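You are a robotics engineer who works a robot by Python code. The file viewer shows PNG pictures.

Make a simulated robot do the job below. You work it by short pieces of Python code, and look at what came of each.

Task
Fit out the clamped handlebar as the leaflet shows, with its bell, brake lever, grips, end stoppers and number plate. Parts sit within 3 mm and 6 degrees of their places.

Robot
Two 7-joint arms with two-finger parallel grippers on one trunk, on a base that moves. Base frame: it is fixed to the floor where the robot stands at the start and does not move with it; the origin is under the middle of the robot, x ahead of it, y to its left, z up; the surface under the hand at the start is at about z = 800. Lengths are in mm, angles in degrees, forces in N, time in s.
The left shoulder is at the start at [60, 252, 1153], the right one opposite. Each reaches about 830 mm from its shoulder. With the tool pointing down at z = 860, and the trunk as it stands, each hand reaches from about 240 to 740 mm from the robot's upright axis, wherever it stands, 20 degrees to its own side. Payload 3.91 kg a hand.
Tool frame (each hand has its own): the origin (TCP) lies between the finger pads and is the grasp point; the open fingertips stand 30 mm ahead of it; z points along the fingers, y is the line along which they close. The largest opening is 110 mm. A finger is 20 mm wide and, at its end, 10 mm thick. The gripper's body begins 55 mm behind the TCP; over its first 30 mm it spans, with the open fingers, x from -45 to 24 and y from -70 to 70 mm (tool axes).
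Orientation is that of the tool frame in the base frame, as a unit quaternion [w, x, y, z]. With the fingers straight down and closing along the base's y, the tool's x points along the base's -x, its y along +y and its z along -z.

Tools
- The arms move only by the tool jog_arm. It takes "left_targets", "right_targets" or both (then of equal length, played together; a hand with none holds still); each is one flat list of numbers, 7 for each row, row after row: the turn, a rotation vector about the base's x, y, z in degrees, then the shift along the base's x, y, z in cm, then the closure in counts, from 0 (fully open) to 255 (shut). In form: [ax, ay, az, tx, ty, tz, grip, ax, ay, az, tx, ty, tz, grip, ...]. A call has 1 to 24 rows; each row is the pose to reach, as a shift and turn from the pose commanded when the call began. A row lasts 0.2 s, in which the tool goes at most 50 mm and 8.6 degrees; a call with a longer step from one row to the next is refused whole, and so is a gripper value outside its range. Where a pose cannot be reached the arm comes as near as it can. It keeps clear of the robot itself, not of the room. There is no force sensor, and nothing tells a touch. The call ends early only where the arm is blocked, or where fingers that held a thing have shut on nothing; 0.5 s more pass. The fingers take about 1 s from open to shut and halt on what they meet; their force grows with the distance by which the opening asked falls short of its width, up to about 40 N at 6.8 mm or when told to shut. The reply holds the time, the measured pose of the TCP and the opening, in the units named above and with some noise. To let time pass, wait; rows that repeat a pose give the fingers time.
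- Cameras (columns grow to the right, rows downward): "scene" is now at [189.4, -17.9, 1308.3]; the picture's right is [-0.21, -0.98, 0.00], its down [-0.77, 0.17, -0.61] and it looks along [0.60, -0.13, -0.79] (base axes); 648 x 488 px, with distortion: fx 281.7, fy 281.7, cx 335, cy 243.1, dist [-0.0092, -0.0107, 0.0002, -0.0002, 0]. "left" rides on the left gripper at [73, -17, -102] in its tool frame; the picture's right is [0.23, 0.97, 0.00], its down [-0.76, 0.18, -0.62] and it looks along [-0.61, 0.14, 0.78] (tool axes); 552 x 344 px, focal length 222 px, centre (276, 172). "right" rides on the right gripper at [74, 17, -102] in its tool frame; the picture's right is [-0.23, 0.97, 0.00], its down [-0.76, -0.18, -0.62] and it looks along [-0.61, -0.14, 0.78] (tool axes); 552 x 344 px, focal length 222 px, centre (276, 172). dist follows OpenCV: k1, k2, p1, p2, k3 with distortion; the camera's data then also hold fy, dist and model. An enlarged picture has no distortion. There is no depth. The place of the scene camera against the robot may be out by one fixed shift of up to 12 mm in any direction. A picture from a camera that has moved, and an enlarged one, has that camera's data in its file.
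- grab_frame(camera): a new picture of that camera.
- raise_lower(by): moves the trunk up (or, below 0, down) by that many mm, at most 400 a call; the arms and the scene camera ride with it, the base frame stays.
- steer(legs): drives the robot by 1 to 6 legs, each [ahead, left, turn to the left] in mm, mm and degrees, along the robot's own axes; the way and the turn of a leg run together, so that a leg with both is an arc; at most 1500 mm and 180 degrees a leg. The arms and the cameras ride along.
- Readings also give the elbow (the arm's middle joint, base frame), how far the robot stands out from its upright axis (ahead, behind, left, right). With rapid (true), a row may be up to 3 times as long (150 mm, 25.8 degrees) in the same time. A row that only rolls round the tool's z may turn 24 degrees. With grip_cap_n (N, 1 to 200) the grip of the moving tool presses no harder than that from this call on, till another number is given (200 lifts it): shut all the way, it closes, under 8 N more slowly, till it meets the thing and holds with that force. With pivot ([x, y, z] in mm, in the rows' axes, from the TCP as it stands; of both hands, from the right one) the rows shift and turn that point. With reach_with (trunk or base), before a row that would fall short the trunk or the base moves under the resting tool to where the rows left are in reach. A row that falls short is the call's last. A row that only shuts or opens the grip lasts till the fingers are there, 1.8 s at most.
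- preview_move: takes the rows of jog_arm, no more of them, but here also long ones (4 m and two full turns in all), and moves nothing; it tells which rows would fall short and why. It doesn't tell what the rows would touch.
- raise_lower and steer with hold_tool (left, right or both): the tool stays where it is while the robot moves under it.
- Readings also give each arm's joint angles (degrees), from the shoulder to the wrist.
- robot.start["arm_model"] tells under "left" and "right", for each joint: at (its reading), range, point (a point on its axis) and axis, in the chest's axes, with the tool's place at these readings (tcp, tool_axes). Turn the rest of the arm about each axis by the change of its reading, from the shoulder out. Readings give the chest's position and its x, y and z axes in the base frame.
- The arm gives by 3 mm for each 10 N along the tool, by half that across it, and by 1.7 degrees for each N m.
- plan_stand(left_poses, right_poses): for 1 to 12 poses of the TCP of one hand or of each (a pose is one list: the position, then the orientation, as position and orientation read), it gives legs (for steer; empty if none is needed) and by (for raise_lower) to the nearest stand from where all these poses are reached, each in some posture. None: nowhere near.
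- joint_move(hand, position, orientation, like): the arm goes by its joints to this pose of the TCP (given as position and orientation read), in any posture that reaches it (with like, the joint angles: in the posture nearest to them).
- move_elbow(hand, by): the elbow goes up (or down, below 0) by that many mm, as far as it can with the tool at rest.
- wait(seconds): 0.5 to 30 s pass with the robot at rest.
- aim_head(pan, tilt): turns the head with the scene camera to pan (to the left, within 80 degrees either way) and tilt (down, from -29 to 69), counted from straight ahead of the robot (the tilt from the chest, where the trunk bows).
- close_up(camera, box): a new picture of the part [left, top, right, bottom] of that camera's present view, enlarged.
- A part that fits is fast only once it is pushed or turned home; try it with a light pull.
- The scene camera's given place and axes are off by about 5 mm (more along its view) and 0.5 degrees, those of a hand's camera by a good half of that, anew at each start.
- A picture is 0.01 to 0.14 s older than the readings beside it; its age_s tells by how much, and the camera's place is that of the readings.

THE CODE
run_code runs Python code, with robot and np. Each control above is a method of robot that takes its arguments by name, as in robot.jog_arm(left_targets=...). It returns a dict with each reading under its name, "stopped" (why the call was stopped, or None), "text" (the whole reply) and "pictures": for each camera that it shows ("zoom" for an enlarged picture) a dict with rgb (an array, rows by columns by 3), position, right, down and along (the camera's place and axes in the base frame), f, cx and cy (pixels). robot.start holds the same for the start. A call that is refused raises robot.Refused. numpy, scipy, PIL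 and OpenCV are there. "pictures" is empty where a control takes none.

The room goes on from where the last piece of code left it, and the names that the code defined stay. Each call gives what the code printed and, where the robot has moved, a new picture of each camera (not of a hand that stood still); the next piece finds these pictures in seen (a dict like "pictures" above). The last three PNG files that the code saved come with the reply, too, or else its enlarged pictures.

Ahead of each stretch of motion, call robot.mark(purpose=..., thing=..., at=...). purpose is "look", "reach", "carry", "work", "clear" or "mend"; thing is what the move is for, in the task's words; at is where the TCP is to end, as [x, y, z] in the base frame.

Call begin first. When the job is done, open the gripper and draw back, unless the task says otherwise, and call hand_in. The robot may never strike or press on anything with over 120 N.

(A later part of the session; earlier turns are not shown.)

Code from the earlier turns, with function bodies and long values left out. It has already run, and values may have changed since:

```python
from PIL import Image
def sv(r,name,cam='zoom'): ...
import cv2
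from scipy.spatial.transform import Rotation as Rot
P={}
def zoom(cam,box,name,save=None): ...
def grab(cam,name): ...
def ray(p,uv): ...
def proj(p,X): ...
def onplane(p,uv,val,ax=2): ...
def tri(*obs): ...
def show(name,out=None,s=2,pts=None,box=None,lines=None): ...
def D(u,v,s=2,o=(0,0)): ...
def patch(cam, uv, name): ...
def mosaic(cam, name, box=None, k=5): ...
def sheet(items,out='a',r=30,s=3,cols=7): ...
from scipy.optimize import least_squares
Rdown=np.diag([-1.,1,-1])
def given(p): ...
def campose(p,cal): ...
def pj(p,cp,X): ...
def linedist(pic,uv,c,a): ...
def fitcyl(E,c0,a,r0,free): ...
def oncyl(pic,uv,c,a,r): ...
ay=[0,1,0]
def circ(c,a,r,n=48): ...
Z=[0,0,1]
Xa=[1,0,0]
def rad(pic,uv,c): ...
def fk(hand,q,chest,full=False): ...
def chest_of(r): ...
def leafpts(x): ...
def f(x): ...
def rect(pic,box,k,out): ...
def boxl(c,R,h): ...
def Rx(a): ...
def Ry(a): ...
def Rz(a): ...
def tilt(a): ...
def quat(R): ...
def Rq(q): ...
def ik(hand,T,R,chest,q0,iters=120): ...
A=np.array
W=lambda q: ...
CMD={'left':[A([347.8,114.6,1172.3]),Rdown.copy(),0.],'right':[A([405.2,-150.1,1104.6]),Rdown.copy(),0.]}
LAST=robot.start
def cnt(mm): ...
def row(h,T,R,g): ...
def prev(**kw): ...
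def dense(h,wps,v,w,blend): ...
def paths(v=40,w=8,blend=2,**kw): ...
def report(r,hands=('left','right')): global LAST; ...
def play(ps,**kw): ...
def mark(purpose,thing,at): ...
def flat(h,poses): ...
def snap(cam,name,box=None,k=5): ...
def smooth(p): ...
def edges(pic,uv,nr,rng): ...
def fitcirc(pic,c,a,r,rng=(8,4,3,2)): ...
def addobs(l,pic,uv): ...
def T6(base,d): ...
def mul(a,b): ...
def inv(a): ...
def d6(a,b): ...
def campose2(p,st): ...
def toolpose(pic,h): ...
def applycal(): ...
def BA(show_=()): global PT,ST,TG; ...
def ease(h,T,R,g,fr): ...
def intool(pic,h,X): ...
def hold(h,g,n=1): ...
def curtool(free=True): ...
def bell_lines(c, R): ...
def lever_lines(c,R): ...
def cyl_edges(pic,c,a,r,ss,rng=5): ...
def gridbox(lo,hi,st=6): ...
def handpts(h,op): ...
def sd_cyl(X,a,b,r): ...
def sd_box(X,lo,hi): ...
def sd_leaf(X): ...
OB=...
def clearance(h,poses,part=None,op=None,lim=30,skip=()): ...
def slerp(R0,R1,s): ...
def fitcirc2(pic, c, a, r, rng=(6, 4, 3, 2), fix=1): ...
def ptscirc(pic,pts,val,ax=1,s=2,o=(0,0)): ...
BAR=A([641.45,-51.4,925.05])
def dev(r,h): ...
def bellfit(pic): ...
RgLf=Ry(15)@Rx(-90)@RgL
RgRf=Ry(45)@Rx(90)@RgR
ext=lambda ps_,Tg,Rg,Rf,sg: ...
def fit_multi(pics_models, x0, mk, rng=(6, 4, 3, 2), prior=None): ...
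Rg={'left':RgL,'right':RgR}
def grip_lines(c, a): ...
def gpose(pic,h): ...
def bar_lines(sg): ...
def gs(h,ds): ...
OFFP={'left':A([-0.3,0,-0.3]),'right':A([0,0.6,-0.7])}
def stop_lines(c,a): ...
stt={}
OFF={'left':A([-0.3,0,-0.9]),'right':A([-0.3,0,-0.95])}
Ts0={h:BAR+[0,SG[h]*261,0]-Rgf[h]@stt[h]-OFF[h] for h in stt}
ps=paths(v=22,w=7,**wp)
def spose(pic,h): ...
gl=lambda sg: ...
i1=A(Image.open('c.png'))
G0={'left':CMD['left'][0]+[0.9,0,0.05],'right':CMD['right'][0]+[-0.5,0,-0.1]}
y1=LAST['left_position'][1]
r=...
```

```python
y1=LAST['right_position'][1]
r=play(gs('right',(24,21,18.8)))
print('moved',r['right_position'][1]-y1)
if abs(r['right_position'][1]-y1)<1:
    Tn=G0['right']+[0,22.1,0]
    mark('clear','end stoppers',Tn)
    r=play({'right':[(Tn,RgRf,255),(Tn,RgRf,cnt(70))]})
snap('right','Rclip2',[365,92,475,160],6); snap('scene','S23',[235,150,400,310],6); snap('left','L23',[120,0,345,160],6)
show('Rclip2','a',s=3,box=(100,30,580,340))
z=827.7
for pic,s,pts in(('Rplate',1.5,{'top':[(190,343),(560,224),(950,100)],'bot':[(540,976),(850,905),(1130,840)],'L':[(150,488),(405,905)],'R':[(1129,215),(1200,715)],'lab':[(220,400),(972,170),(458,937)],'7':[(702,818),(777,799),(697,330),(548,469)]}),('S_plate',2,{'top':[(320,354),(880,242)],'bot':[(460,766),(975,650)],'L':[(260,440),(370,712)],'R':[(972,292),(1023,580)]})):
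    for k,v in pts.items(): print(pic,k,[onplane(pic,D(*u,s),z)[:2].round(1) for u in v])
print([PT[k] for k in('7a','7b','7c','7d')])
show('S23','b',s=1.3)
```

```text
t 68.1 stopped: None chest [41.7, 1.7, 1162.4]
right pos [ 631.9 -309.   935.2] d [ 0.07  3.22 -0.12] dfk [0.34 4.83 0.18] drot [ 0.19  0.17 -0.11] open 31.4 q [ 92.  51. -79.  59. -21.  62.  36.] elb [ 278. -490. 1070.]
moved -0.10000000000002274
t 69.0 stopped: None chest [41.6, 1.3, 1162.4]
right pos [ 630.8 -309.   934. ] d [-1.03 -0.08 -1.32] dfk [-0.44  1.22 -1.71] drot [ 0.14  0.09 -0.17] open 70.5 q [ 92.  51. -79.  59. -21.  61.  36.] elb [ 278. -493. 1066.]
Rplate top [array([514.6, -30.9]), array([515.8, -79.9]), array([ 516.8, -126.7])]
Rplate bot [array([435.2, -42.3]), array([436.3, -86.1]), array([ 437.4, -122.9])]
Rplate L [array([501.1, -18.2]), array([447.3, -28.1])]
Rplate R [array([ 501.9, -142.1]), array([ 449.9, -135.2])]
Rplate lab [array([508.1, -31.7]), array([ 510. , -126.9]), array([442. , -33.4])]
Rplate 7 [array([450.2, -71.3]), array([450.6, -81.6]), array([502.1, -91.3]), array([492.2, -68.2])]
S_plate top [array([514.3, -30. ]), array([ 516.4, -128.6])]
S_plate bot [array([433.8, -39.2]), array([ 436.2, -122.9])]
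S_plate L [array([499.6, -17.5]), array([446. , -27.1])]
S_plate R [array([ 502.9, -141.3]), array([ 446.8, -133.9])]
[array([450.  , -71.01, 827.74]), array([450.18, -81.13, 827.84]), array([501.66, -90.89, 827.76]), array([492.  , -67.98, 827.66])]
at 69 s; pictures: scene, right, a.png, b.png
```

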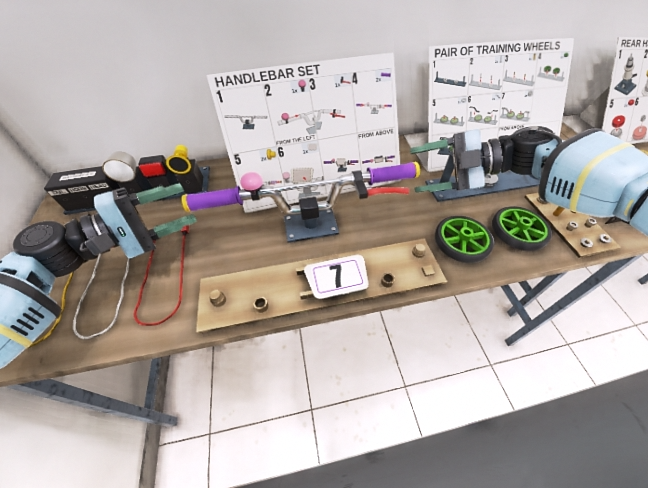

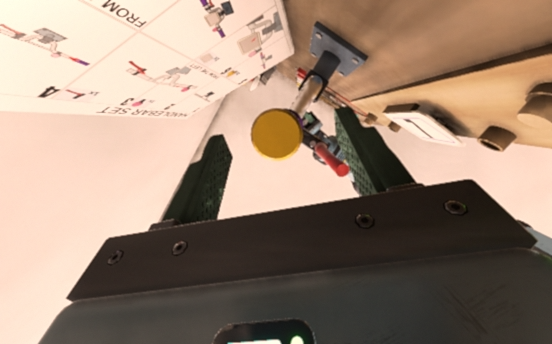

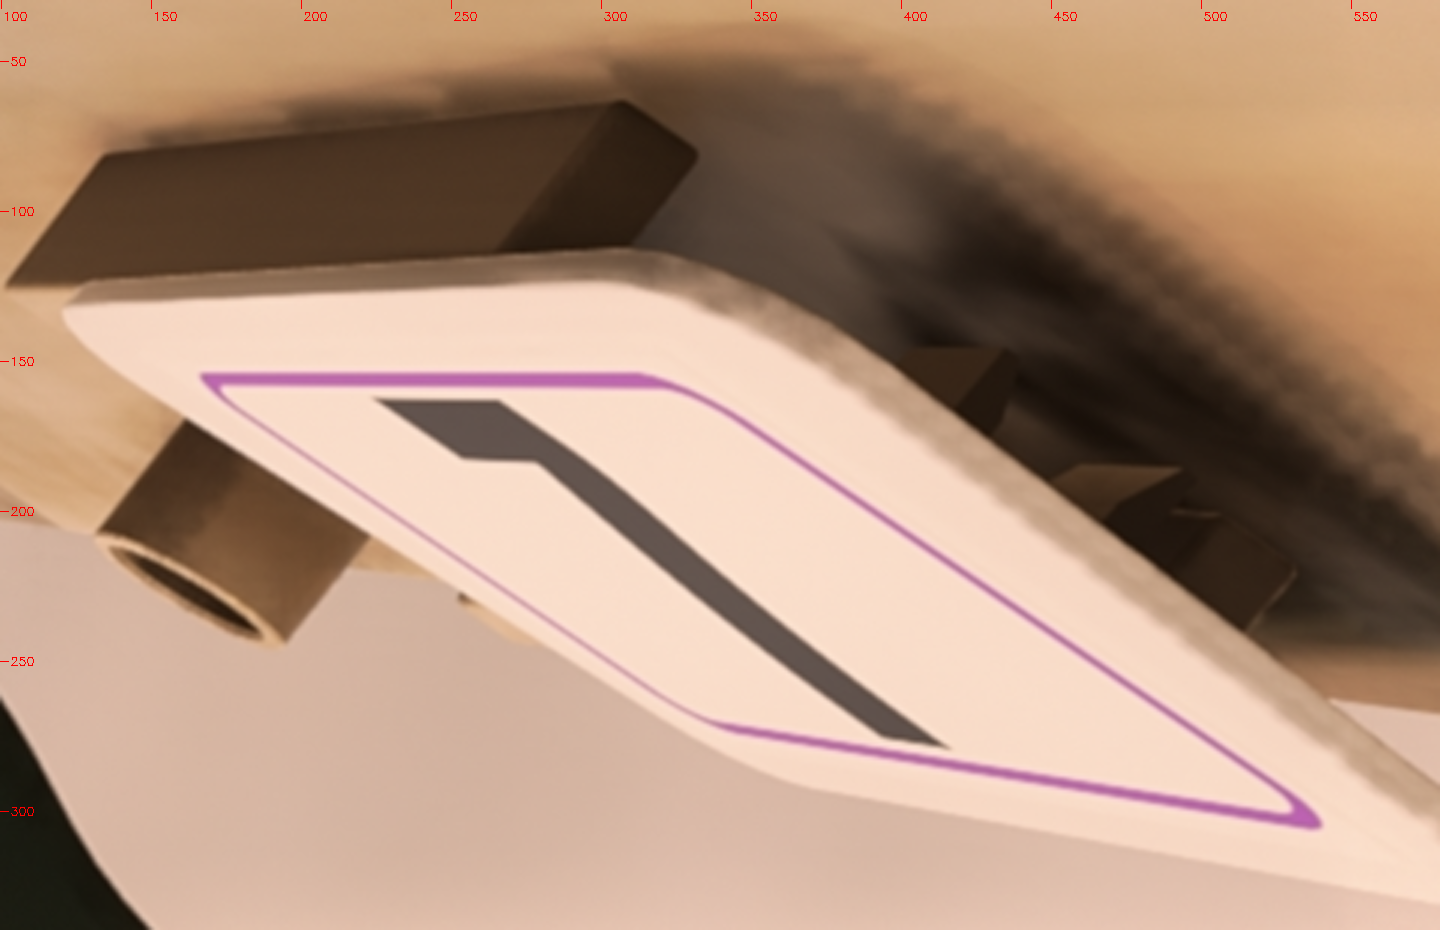

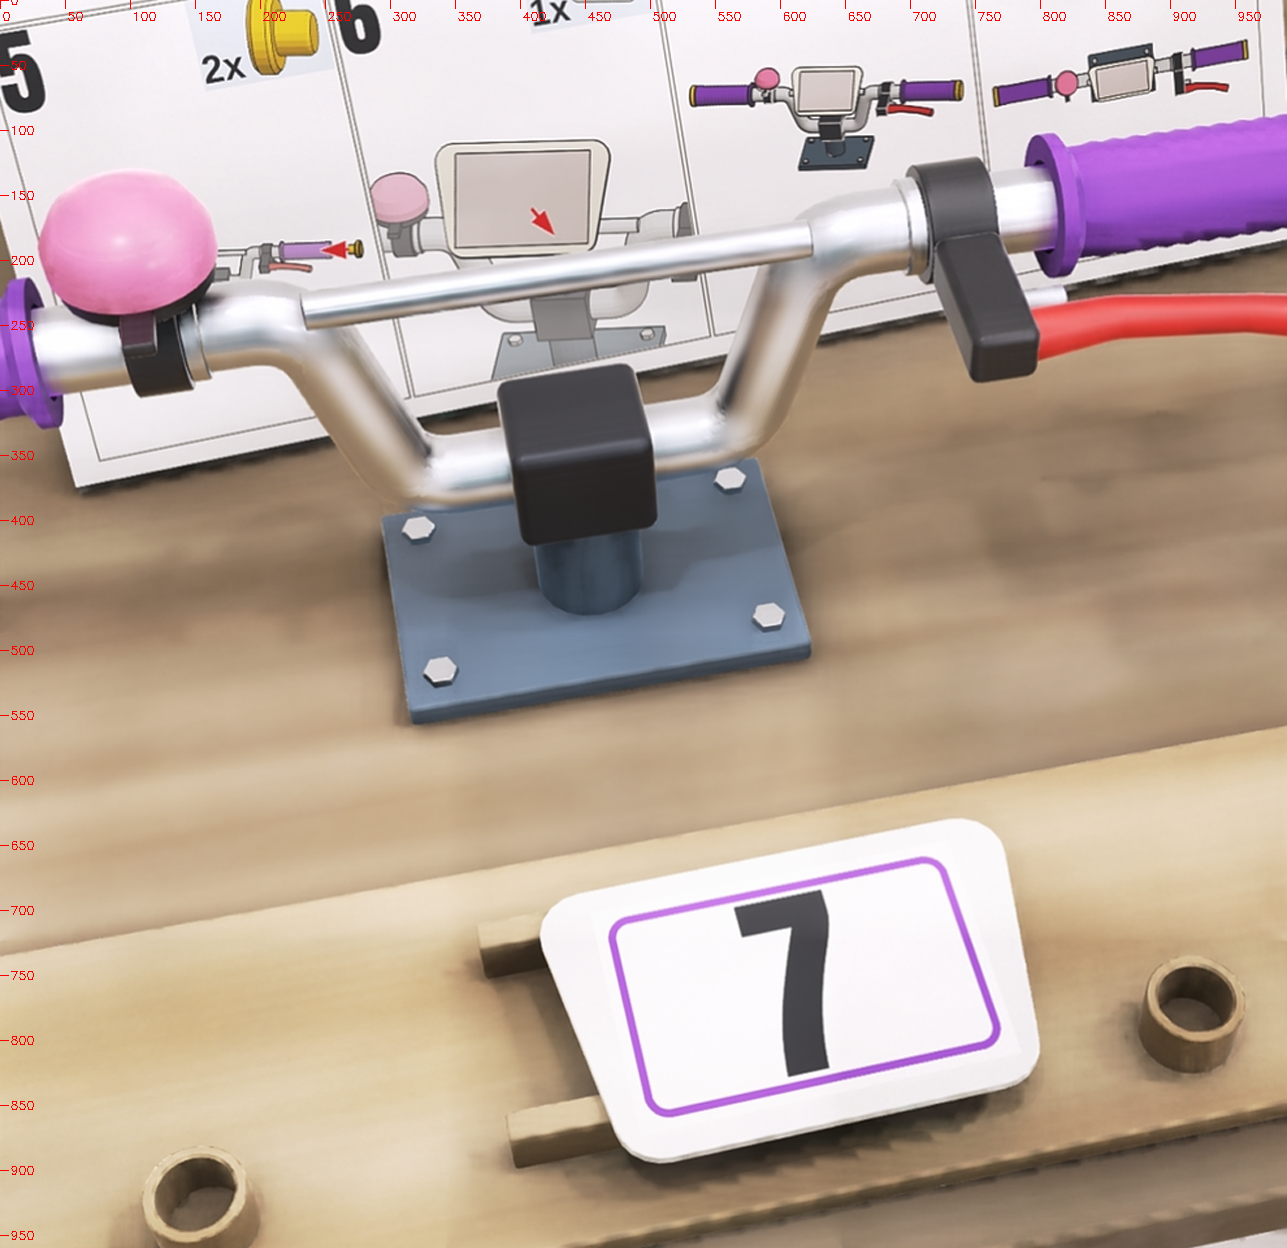

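```python
PL=A([475.7,-80.3,827.7]); RPL=Rz(1.35)
def reg(pic,obs):
    # small rotation of the camera so that known points match
    p=P[pic]; R0=A([p['right'],p['down'],p['along']]).T; o=p['position']
    f=lambda x:np.r_[np.concatenate([pj(p,(o,R0@Rot.from_rotvec(x).as_matrix()),A(X))-uv for X,uv in obs]),x*100]
    s=least_squares(f,np.zeros(3)); q=dict(p); q['right'],q['down'],q['along']=(R0@Rot.from_rotvec(s.x).as_matrix()).T; print(pic,np.degrees(s.x),s.fun[:-3].round(1)); return q
d1=lambda u,v:D(u,v,4,(40,10)); d2=lambda u,v:D(u,v,3,(100,30))
q1=reg('Rclip',[(PT['7a'],d1(1012,775)),(PT['7b'],d1(1077,789)),(PT['7c'],d1(556,394)),(PT['7d'],d1(529,451))])
q2=reg('Rclip2',[(PT['7a'],d2(884,738)),(PT['7b'],d2(952,749)),(PT['7c'],d2(501,401)),(PT['7d'],d2(462,459))])
loc=lambda X:(RPL.T@(A(X)-PL)).round(1)
for n,a,b in(('rail1 end',(682,64),(622,100)),('rail1 end b',(768,124),(698,154)),('jaw1 tip',(1097,352),(1003,349)),('jaw1 tip b',(1112,365),(1017,360)),('jaw1 far',(1006,348),(912,348)),('jaw1 knee',(1095,435),(1003,420)),('jaw2 tip',(1297,488),(1183,468)),('jaw2 far',(1200,478),(1080,464)),('jaw2 knee',(1232,522),(1128,503)),('rail2',(1355,535),(1220,512))):
    X,e=tri((q1,d1(*a)),(q2,d2(*b))); print(n,loc(X),e,[loc(onplane(q2,d2(*b),z_)) for z_ in(809.5,811,813)])
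show('L23','a',s=1.1,lines=[[BAR+[-6.4,-70,6.4],BAR+[-6.4,70,6.4]]])
```

```text
Rclip [0.06 0.18 0.05] [-0.5 -0.3  0.6  0.5 -0.1  0.   0.  -0.2]
Rclip2 [0.12 0.11 0.25] [-0.4 -0.1  0.1  0.1  0.3 -0.1  0.   0.1]
rail1 end [ 35.9 -20.  -19.3] [0.1, 0.1] [array([ 37.4, -23.7, -18.2]), array([ 39.1, -28.7, -16.7]), array([ 41.5, -35.3, -14.7])]
rail1 end b [ 28.6 -19.  -19.5] [0.1, 0.1] [array([ 30.2, -23.3, -18.2]), array([ 32.1, -28.3, -16.7]), array([ 34.6, -34.9, -14.7])]
jaw1 tip [  6.7 -31.3 -16.5] [0.0, 0.0] [array([  4. , -25.6, -18.2]), array([  6.3, -30.5, -16.7]), array([  9.3, -37.1, -14.7])]
jaw1 tip b [  5.6 -32.  -16.2] [0.0, 0.0] [array([  2.6, -25.3, -18.2]), array([  4.9, -30.2, -16.7]), array([  7.9, -36.8, -14.7])]
jaw1 far [  8.4 -23.4 -15.5] [0.1, 0.1] [array([  4.4, -14.3, -18.2]), array([  6.7, -19.4, -16.7]), array([  9.7, -26.2, -14.7])]
jaw1 knee [  4.8 -34.6 -11.7] [0.1, 0.1] [array([ -5.6, -12.3, -18.2]), array([ -3.2, -17.4, -16.7]), array([  0. , -24.3, -14.7])]
jaw2 tip [ -8.4 -33.1 -16.1] [0.0, 0.0] [array([-11.8, -26.2, -18.2]), array([ -9.4, -31.1, -16.7]), array([ -6. , -37.7, -14.7])]
jaw2 far [ -9.1 -19.4 -16.6] [0.1, 0.1] [array([-11.7, -13.9, -18.2]), array([ -9.2, -19. , -16.7]), array([ -5.9, -25.8, -14.7])]
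jaw2 knee [ -5.9 -34.7 -11.8] [0.2, 0.2] [array([-17.2, -12.7, -18.2]), array([-14.6, -17.8, -16.7]), array([-11.2, -24.6, -14.7])]
rail2 [-18.6 -21.5 -18.5] [0.1, 0.1] [array([-17.9, -22.8, -18.2]), array([-15.3, -27.8, -16.7]), array([-11.9, -34.4, -14.7])]
at 69 s; pictures: a.png
```

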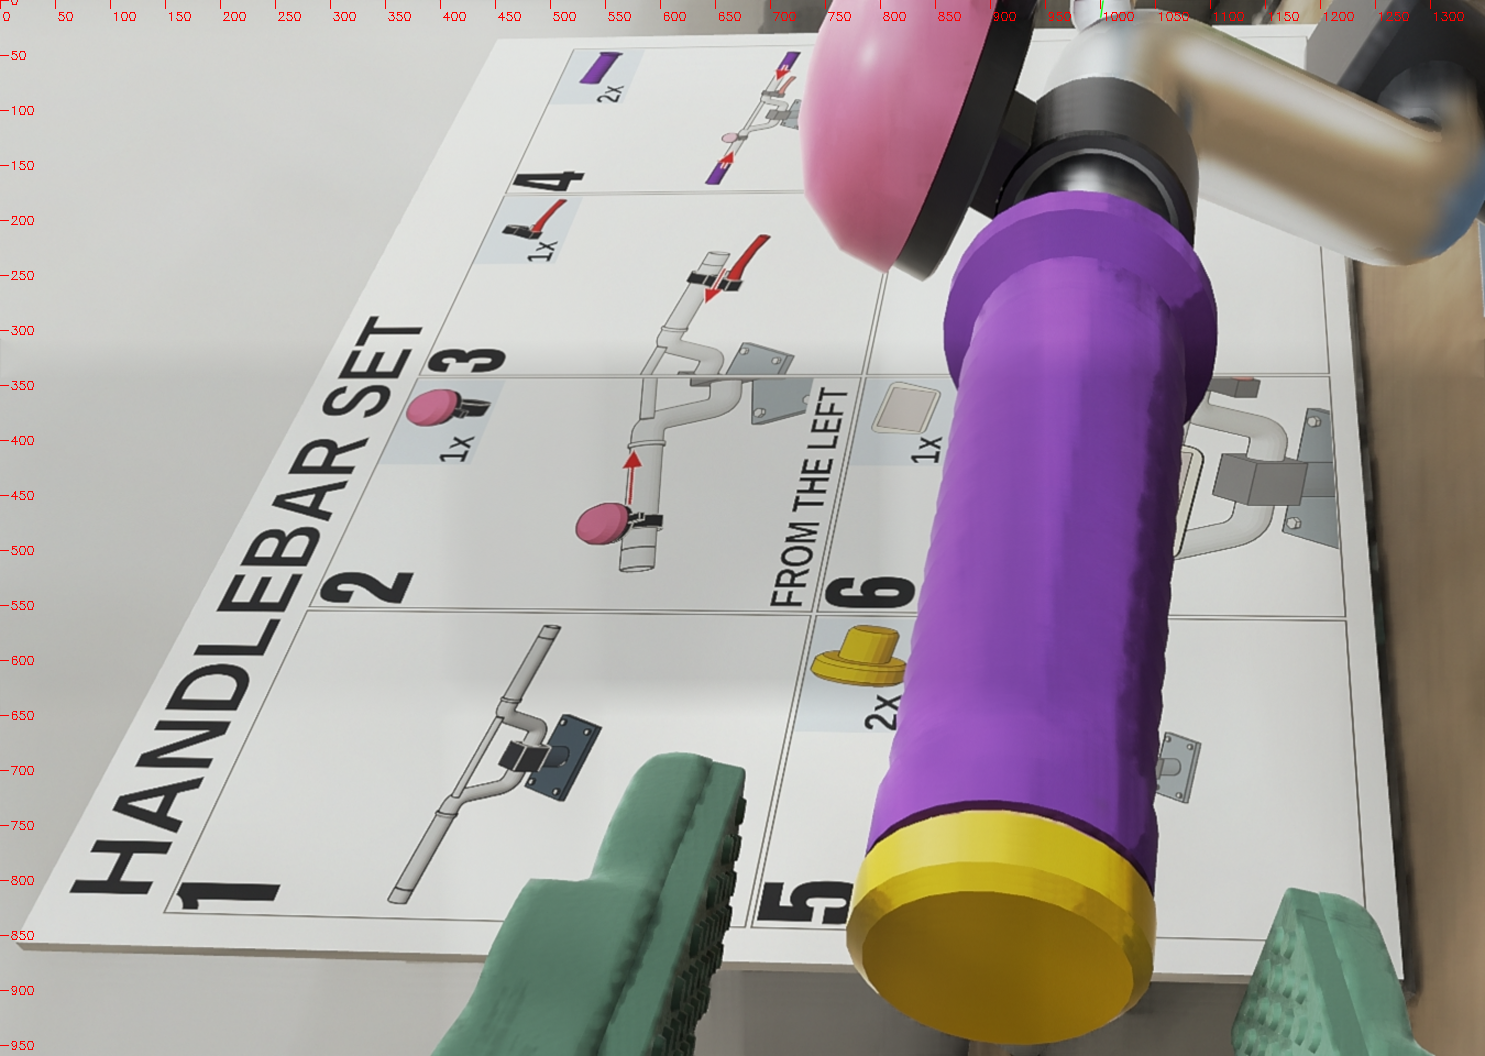

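```python
def sil(pic,c,a,r,s0,s1):
    p=P[pic]; a=A(a,float); w=p['position']-c; w=w-a*(w@a); L=np.linalg.norm(w); w/=L; n=np.cross(a,w)
    return [[c+r*(r/L*w+sg*np.sqrt(1-(r/L)**2)*n)+s*a for s in(s0,s1)] for sg in(1,-1)]
XB=BAR+[-6.4,0,6.4]
ss=np.arange(-55,56,10)
for pic in('S1','S23','S4'):
    E1=cyl_edges(pic,XB,ay,5,ss,4); dd=A([linedist(e[0],e[1],XB,A(ay,float)) for e in E1]).reshape(2,-1); print(pic,'xbar',np.median(dd.sum(0)/2).round(2),np.median(abs(dd[0]-dd[1])/2).round(2))
    if pic!='S23':
        E1=cyl_edges(pic,BAR,ay,11,np.r_[-200:-105:10,106:150:10],4); dd=A([linedist(e[0],e[1],BAR,A(ay,float)) for e in E1]).reshape(2,-1); print(pic,'bar',np.median(dd.sum(0)/2).round(2),np.median(abs(dd[0]-dd[1])/2).round(2))
for pic,o,box,s in(('L16','a',(190,0,370,210),5),('L23','b',(880,0,1120,220),4)):
    print(P[pic]['position'])
    show(pic,o,s=s,box=box,lines=sil(pic,XB,ay,5,-66,66)+[circ(XB+[0,66,0],ay,5),circ(BAR+[0,109,0],ay,14.7),circ(BAR+[0,97,0],ay,14.7)])
show('S23','c',s=5,box=(130,190,350,330),lines=sil('S23',XB,ay,5,-66,66)+[circ(XB+[0,66,0],ay,5)]+sil('S23',BAR,ay,11,75,93))
```

```text
S1 xbar -0.49 4.94
S1 bar -0.64 10.92
S23 xbar -0.39 4.96
S4 xbar -0.39 4.96
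S4 bar -0.69 10.96
[533.58 216.48 970.56]
[521.37 273.05 974.22]
at 69 s; pictures: a.png, b.png, c.png
```

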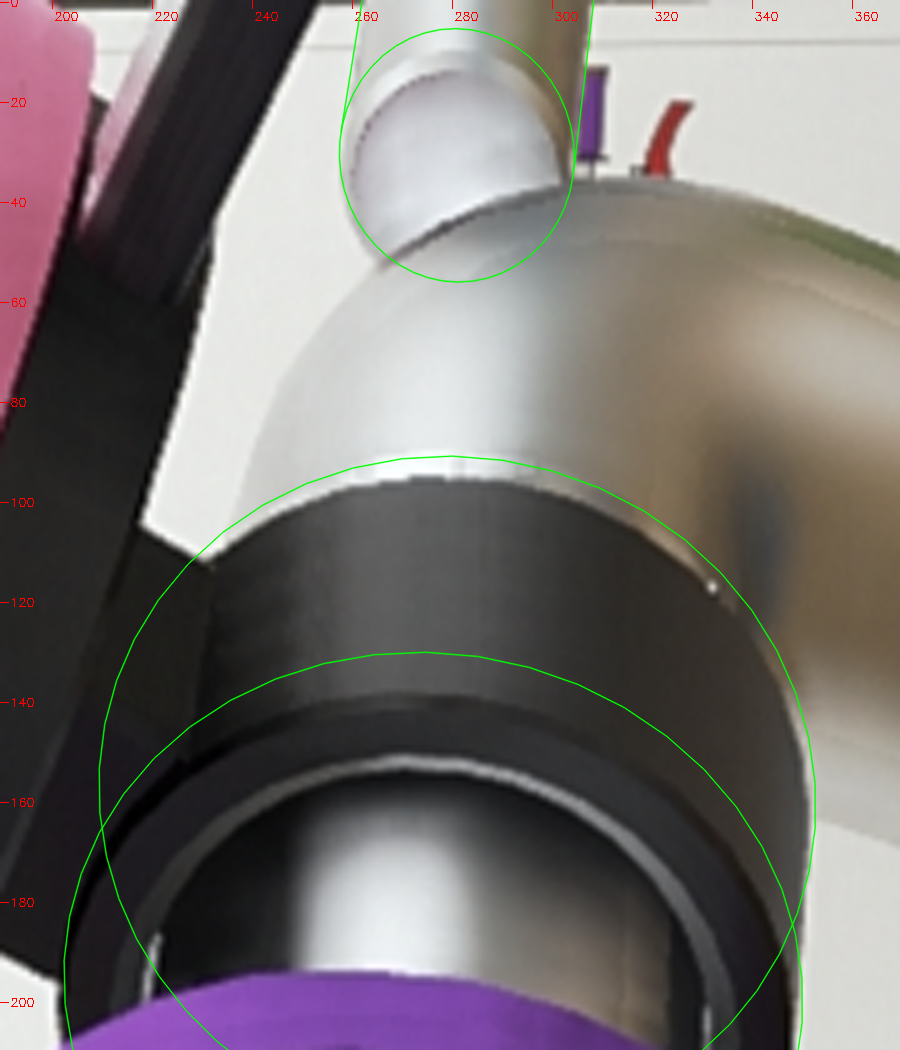

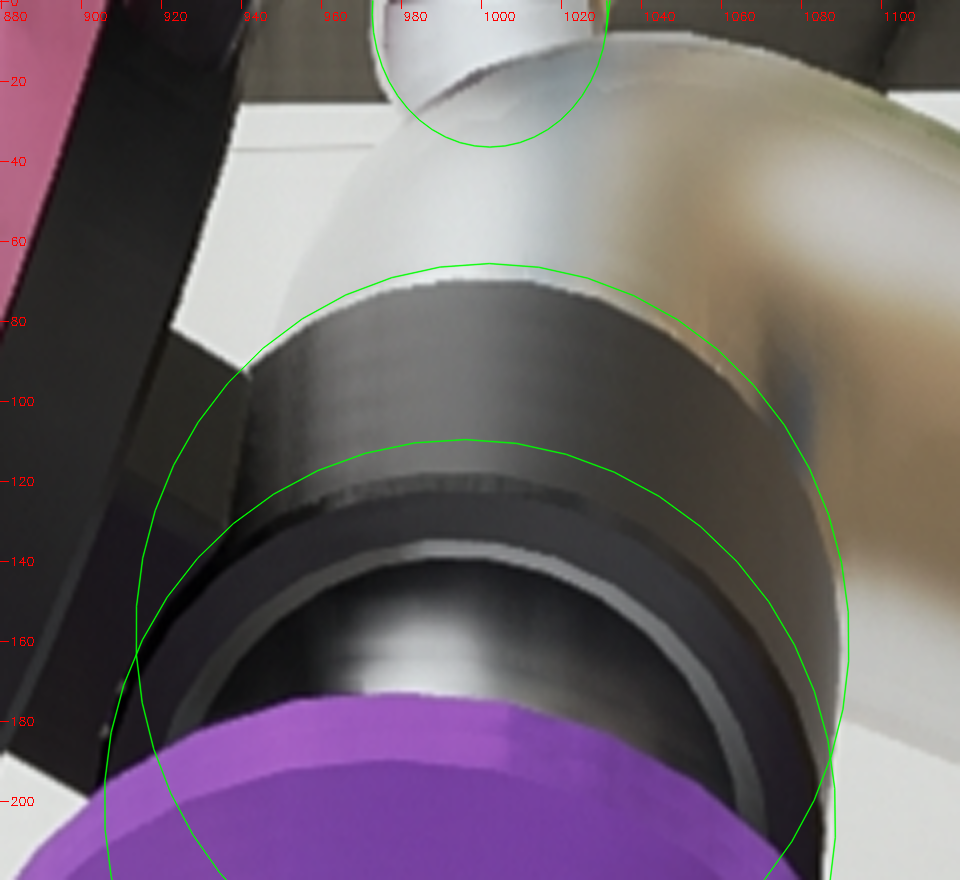

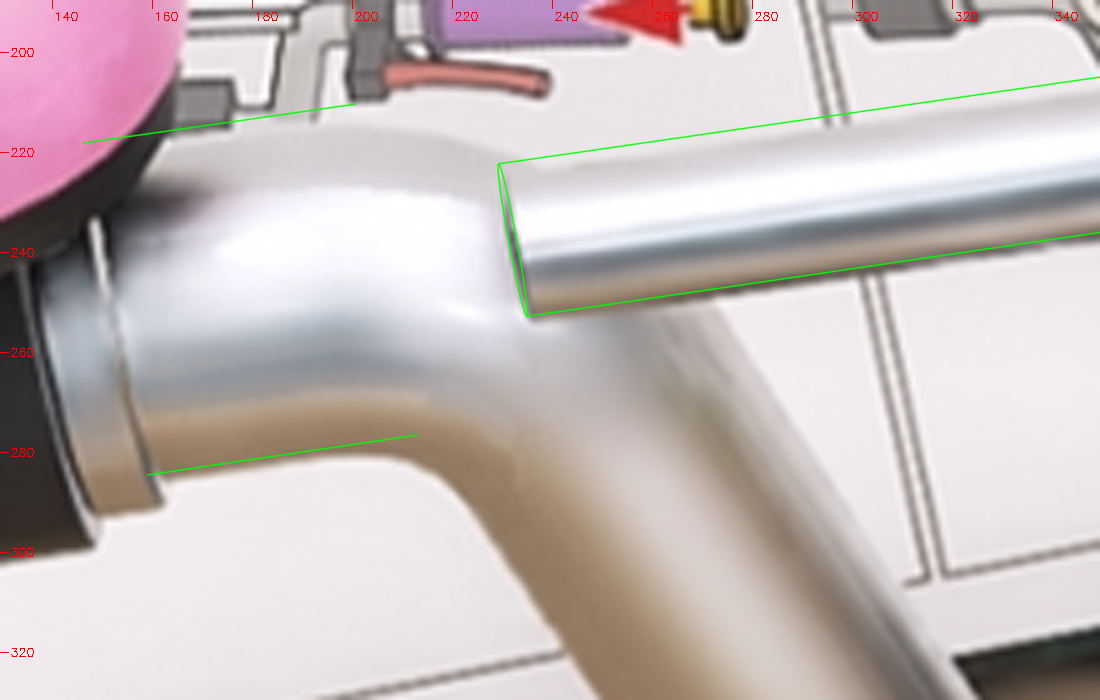

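```python
XB=BAR+[-5.3,0,6.1]; Nn=Ry(-40)@Z; Uu=Ry(-40)@Xa
OB['grips']=lambda X:np.minimum(sd_cyl(X,BAR+[0,132,0],BAR+[0,239,0],16.5),sd_cyl(X,BAR-[0,132,0],BAR-[0,239,0],16.5))
OB['plate']=lambda X:sd_box((X-PL)@RPL,[-40,-63,-4],[40,63,0])
OB['rails']=lambda X:sd_box(X,[449,-102,809],[512,-1,824])
Rrel=Rx(-15)@Rz(-90)@Rdown; Rpp=RPL@Rrel; Rpf=Ry(-40)@Rrel
Tpp=PL-[0,0,1.7]-21*Rpp[:,2]; pl_t=Rpp.T@(PL-Tpp); Tpf=XB+9.5*Nn-Rpf@pl_t
g=cnt(102)
wl=[(CMD['left'][0]-35*RgLf[:,2]+[-10,0,0],RgLf,cnt(60)),(A([510,110,935]),slerp(RgLf,Rpp,.5),g),(Tpp+[0,14,48],Rpp,g),(Tpp-OFFP['left'],Rpp,g)]
TR=CMD['right'][0]
wr=[(TR-45*RgRf[:,2],RgRf,cnt(70)),(TR-45*RgRf[:,2]+[-10,0,115],RgRf,cnt(70))]
ps=paths(v=30,w=7.5,left=wl,right=wr); print(len(ps['left']),prev(**ps))
for h in ps: clearance(h,ps[h])
print(Tpf,prev(left=ps['left'][1::2]+[ps['left'][-1],(Tpp+[0,0,50],Rpp,g),((Tpp+Tpf)/2+[-20,0,50],slerp(Rpp,Rpf,.5),g),(Tpf+25*Nn,Rpf,g),(Tpf,Rpf,g)]))
```

```text
23 every row is in reach
left [((4.0, 22), ('fing', 'board')), ((10.6, 0), ('fing', 'grips')), ((10.7, 22), ('fing', 'plate')), ((14.0, 22), ('fing', 'table')), ((14.8, 22), ('fing', 'rails')), ((17.1, 0), ('fing', 'bar'))]
right [((14.0, 0), ('cam', 'post')), ((18.0, 0), ('fing', 'grips')), ((23.8, 0), ('fing', 'bar'))]
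[618.1  -45.96 952.66] every row is in reach
at 69 s; pictures: scene
```

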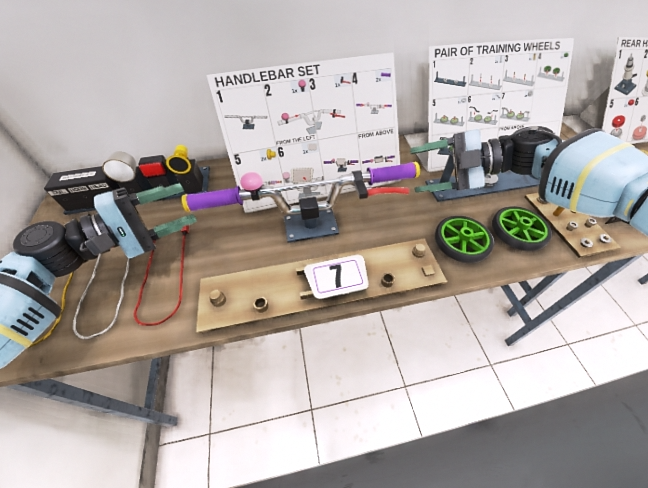

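```python
Tpp=PL-[0,0,1.7]-22*Rpp[:,2]; pl_t=Rpp.T@(PL-Tpp); Tpf=XB+9.5*Nn-Rpf@pl_t
wl=[(CMD['left'][0]-35*RgLf[:,2]+[-10,0,0],RgLf,cnt(60)),(A([510,110,935]),slerp(RgLf,Rpp,.5),g),(Tpp+[0,14,48],Rpp,g),(Tpp-OFFP['left'],Rpp,g)]
ps=paths(v=30,w=7.5,left=wl,right=wr)
mark('reach','number plate',Tpp)
r=play(ps)
def plate_lines(c,R):
    f=lambda q:A(q,float)@R.T+c
    L=[f([[40,-49,0],[40,49,0]]),f([[-40,-40,0],[-40,40,0]]),f([[27,61.7,0],[-27,53.2,0]]),f([[27,-61.7,0],[-27,-53.2,0]])]
    return L
SEV={k:RPL.T@(PT[k]-PL) for k in('7a','7b','7c','7d')}
snap('left','L24',[160,0,400,200],3)
show('L24','a',s=1.8,lines=plate_lines(PL,RPL),pts=[PT[k] for k in SEV])
```

```text
t 74.1 stopped: None chest [41.5, 1.3, 1162.6]
left pos [475.1 -75.9 845.9] d [-0.77 -1.29 -1.65] dfk [-1.51  0.46 -0.34] drot [ 0.13 -0.23 -0.01] open 102.5 q [ 96.   8. -86.  85.  74. -75. -12.] elb [ 375.  266. 1043.]
right pos [ 608.7 -348.6 1061.5] d [ 0.31  1.1  -2.26] dfk [-0.2   2.36 -0.21] drot [ 0.14  0.09 -0.17] open 70.5 q [105.  61. -80.  69. -23.  66.  50.] elb [ 244. -530. 1125.]
at 74 s; pictures: scene, right, left, a.png
```

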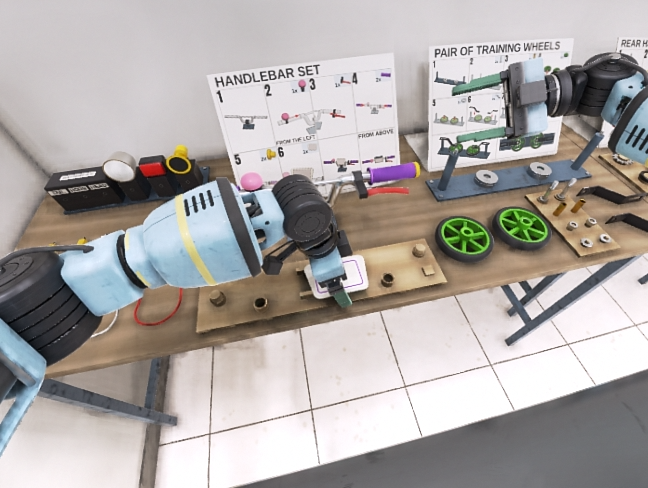

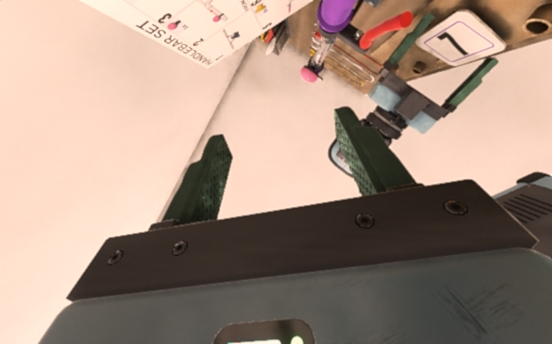

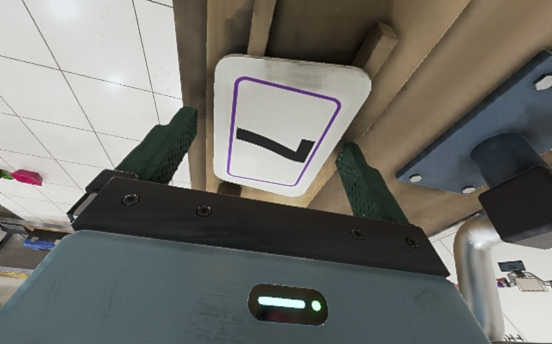

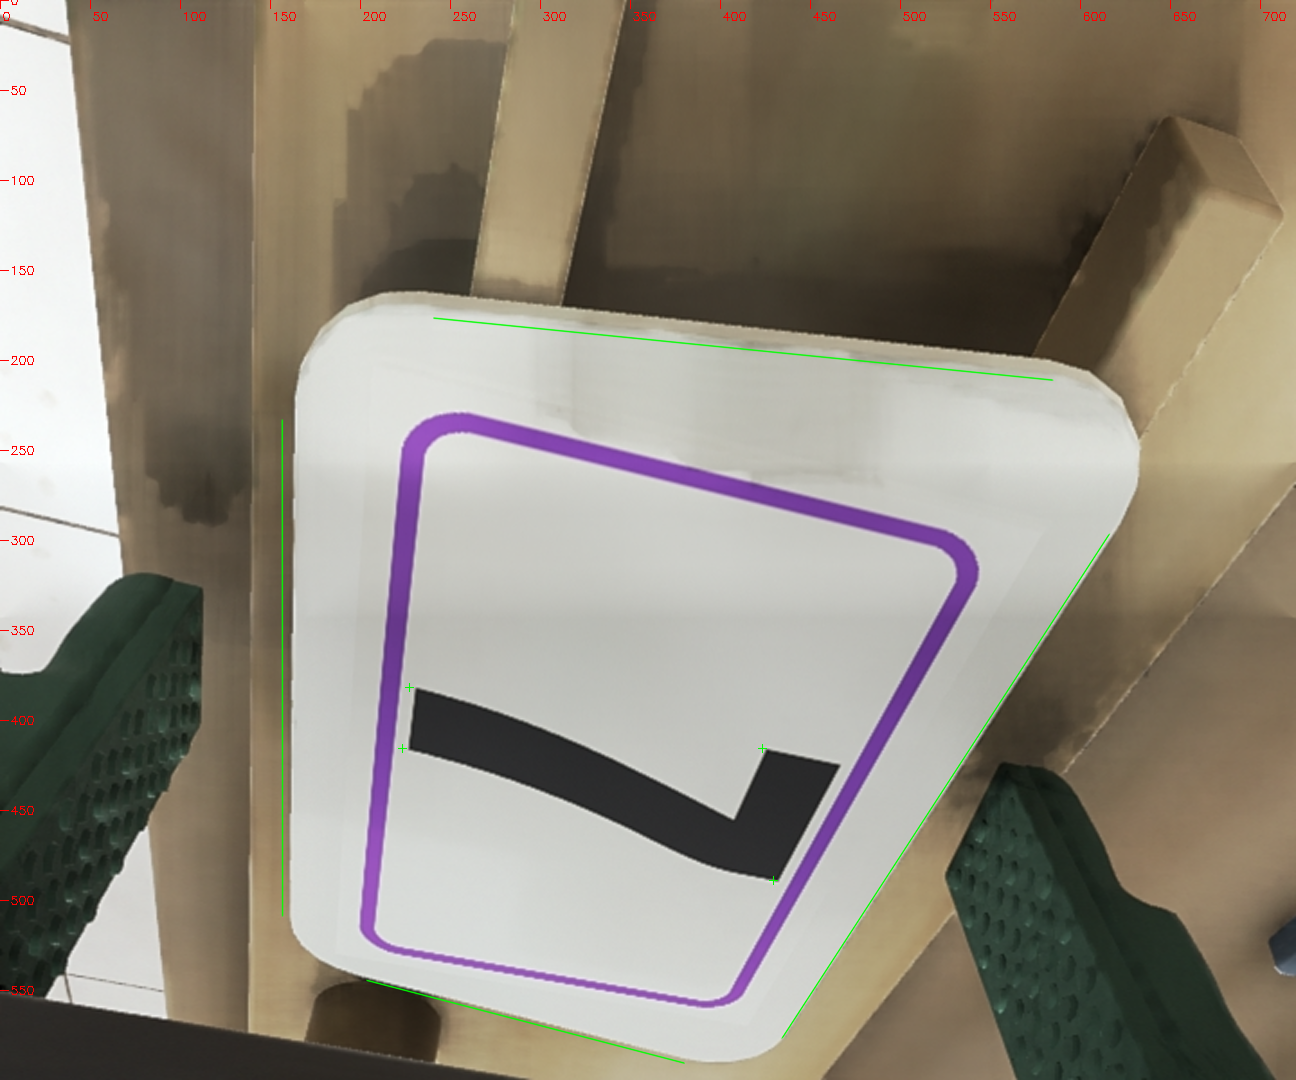

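```python
r=play({'left':hold('left',255)})
snap('left','L25',[200,45,385,200],4)
def corners(pic,guess,win=6):
    g_=cv2.cvtColor(P[pic]['rgb'],cv2.COLOR_RGB2GRAY); c=np.float32(guess).reshape(-1,1,2).copy()
    cv2.cornerSubPix(g_,c,(win,win),(-1,-1),(3,40,0.01)); return c.reshape(-1,2)
uv=corners('L25',[proj('L25',PT[k]) for k in SEV],9)
for k,u in zip(SEV,uv): print(k,u,loc(onplane('L25',u,827.7)),SEV[k])
def edge_off(pic,a,b,c,R,rng=10):
    X=(A(a,float)+np.linspace(0,1,15)[:,None]*(A(b,float)-a))@R.T+c; uv=proj(pic,X); tg=np.gradient(uv,axis=0); nr=np.c_[tg[:,1],-tg[:,0]]; nr/=np.linalg.norm(nr,axis=1)[:,None]
    e,g_=edges(pic,uv,nr,rng); out=[]
    for u in e:
        o,d=ray(pic,u); n=R[:,2]; out.append(R.T@(o+d*((c-o)@n)/(d@n)-c))
    return A(out)[[1,4,7,10,13],:2].round(1).tolist()
for a,b in(([39,15,0],[39,48,0]),([39,-48,0],[39,-25,0]),([-39,15,0],[-39,40,0]),([27,-61.3,0],[-27,-52.8,0])): print(edge_off('L25',a,b,PL,RPL,7))
for a,b in(([39.5,-48,0],[39.5,48,0]),([-39.5,-38,0],[-39.5,38,0]),([27,-61.3,0],[-27,-52.8,0]),([27,61.3,0],[-27,52.8,0])): print('Rplate',edge_off('Rplate',a,b,PL,RPL,6))
show('L25','a',s=1.8,lines=plate_lines(PL,RPL),pts=[tuple(u) for u in uv])
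```

```text
t 75.1 stopped: None chest [41.5, 1.3, 1162.5]
left pos [475.5 -75.7 845.9] d [-0.37 -1.09 -1.65] dfk [-0.77  1.06  0.01] drot [ 0.13 -0.23 -0.01] open 78.8 q [ 96.   8. -86.  85.  74. -75. -12.] elb [ 375.  266. 1043.]
7a [140.11 327.79] [-25.8  10.    0. ] [-25.47   9.89   0.04]
7b [134.68 373.66] [-25.8  -0.4   0. ] [-25.53  -0.23   0.14]
7c [413.45 471.65] [ 26.2 -11.1   0. ] [ 25.71 -11.2    0.06]
7d [400.1  373.21] [16.1 11.9  0. ] [16.59 11.93 -0.04]
[[39.3, 17.2], [39.2, 24.3], [39.3, 31.4], [39.3, 38.5], [39.3, 45.6]]
[[39.2, -46.5], [39.2, -41.5], [39.2, -36.6], [39.2, -31.7], [39.3, -26.8]]
[[-39.8, 16.6], [-39.8, 21.9], [-39.8, 27.3], [-39.8, 32.6], [-39.8, 38.0]]
[[23.0, -59.8], [11.5, -58.2], [-0.0, -56.4], [-11.6, -54.8], [-23.1, -53.3]]
Rplate [[40.1, -41.1], [40.2, -20.6], [40.1, -0.0], [40.1, 20.5], [40.1, 41.1]]
Rplate [[-39.4, -32.6], [-39.4, -16.3], [-39.4, -0.0], [-39.5, 16.3], [-39.5, 32.6]]
Rplate [[23.1, -61.3], [11.5, -59.6], [-0.1, -57.9], [-11.7, -56.2], [-23.2, -54.4]]
Rplate [[23.1, 61.0], [11.5, 59.1], [-0.1, 57.4], [-11.7, 55.7], [-23.3, 53.8]]
at 75 s; pictures: scene, left, a.png
```

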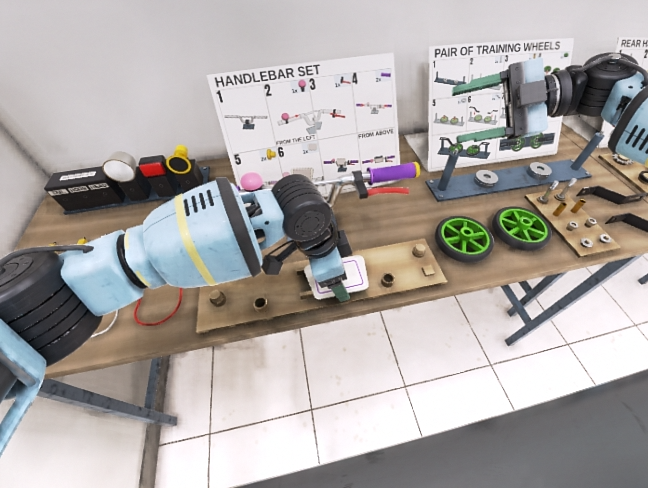

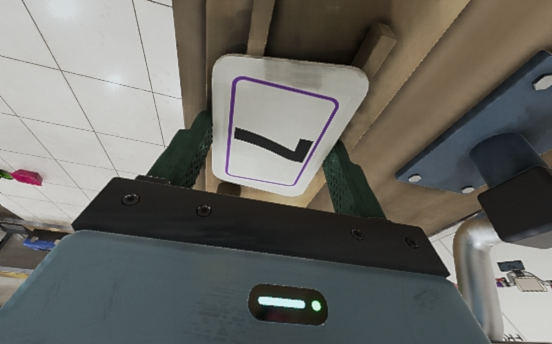

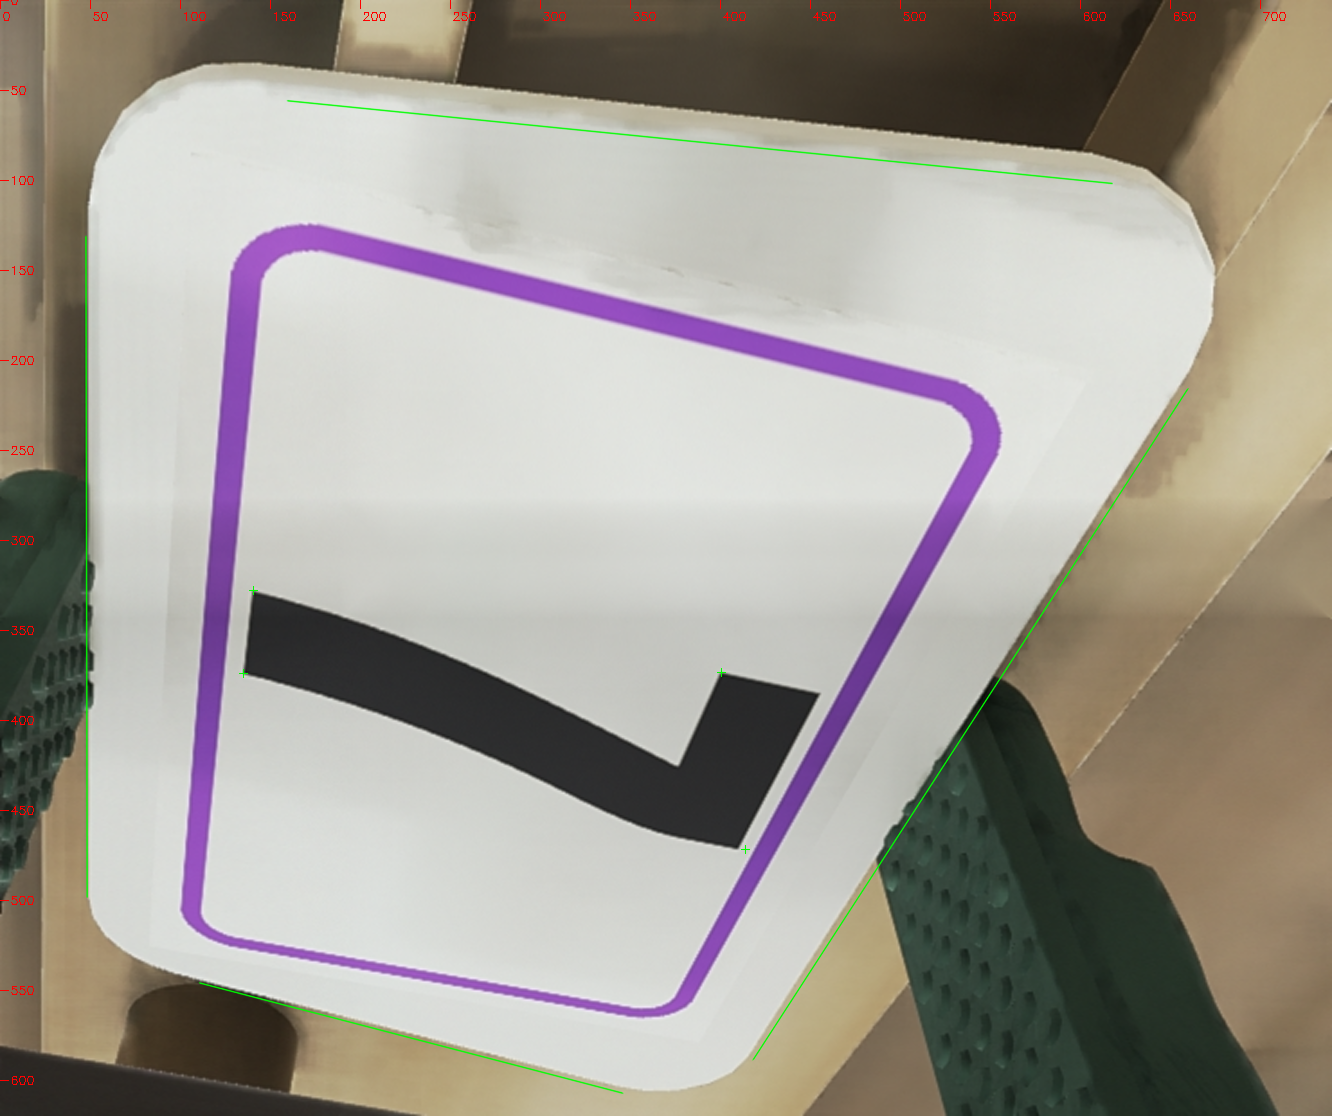

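```python
pl_t=intool('L25','left',PL+[-0.25,0.1,0]); print(pl_t)
OFF['left']=A([-0.4,0,-0.8])
Tpf=XB+9.5*Nn-Rpf@pl_t-OFF['left']
ppts=np.vstack([gridbox([-40,-62,-4],[40,62,0]),gridbox([-9,-34,-16.5],[9,34,-4],4)])@Rrel+pl_t
OB.pop('plate'); OB['bar']=lambda X:np.minimum(sd_cyl(X,BAR+[0,66,0],BAR+[0,227,0],11),sd_cyl(X,BAR-[0,66,0],BAR-[0,227,0],11)); OB['xbar']=lambda X:sd_cyl(X,XB-[0,66,0],XB+[0,66,0],5)
wl=[(CMD['left'][0]+[0,0,45],Rpp,255),(A([545,-58,960]),slerp(Rpp,Rpf,.75),255),(Tpf+45*Nn,Rpf,255),(Tpf+18*Nn,Rpf,255)]
ps=paths(v=22,w=6,left=wl); print(len(ps['left']),prev(**ps)); clearance('left',ps['left'],ppts,79)
mark('carry','number plate',Tpf)
r=play(ps)
def plate_lines(c,R,clips=False):
    f=lambda q:A(q,float)@R.T+c
    L=[f([[39.7,-49,-.4],[39.7,49,-.4]]),f([[-39.7,-40,-.4],[-39.7,40,-.4]]),f([[27,61.5,-.4],[-27,53.3,-.4]]),f([[27,-61.5,-.4],[-27,-53.3,-.4]])]
    if clips:
        for y in(-33,20):
            for s in(1,-1): L.append(f([[s*5.35,y,-4],[s*5.35,y,-11.8],[s*7.2,y,-16.3]]))
    return L
def ppose(pic): t,R=toolpose(pic,'left'); return t+R@pl_t,R@Rrel.T
snap('left','L26',[200,0,385,200],4); snap('right','R26',[275,15,367,72],6); snap('scene','S26',[255,135,363,216],6)
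print(ppose('L26')[0]-XB-27.5*Nn)
xl=lambda pic:sil(pic,XB,ay,5,-66,66)+[circ(XB+[0,66,0],ay,5),circ(XB-[0,66,0],ay,5)]
show('L26','a',s=1.5,lines=plate_lines(*ppose('L26'))+xl('L26')); show('R26','b',s=2.6,lines=plate_lines(*ppose('L26'),True)+xl('R26')); show('S26','c',s=2,lines=plate_lines(*ppose('L26'))+xl('S26'))
```

```text
[-0.5  -0.2  19.77]
13 every row is in reach
left [((-6.6, 0), ('part', 'rails')), ((2.9, 0), ('part', 'board')), ((3.3, 0), ('fing', 'rails')), ((6.4, 12), ('part', 'xbar')), ((6.8, 0), ('fing', 'board')), ((12.9, 0), ('part', 'table')), ((16.8, 0), ('fing', 'table')), ((19.5, 12), ('part', 'bell')), ((21.4, 12), ('part', 'bar')), ((21.7, 0), ('part', 'sockets')), ((24.2, 6), ('part', 'lever'))]
t 78.0 stopped: None chest [41.7, 1.2, 1162.2]
left pos [607.3 -45.1 966.4] d [ 0.47  0.7  -1.28] dfk [ 0.72  2.43 -0.63] drot [ 0.22  0.04 -0.  ] open 78.8 q [108.  13. -89.  89.  47. -66. -11.] elb [ 388.  298. 1113.]
[ 0.3   0.49 -0.06]
at 78 s; pictures: scene, left, a.png, b.png, c.png
```

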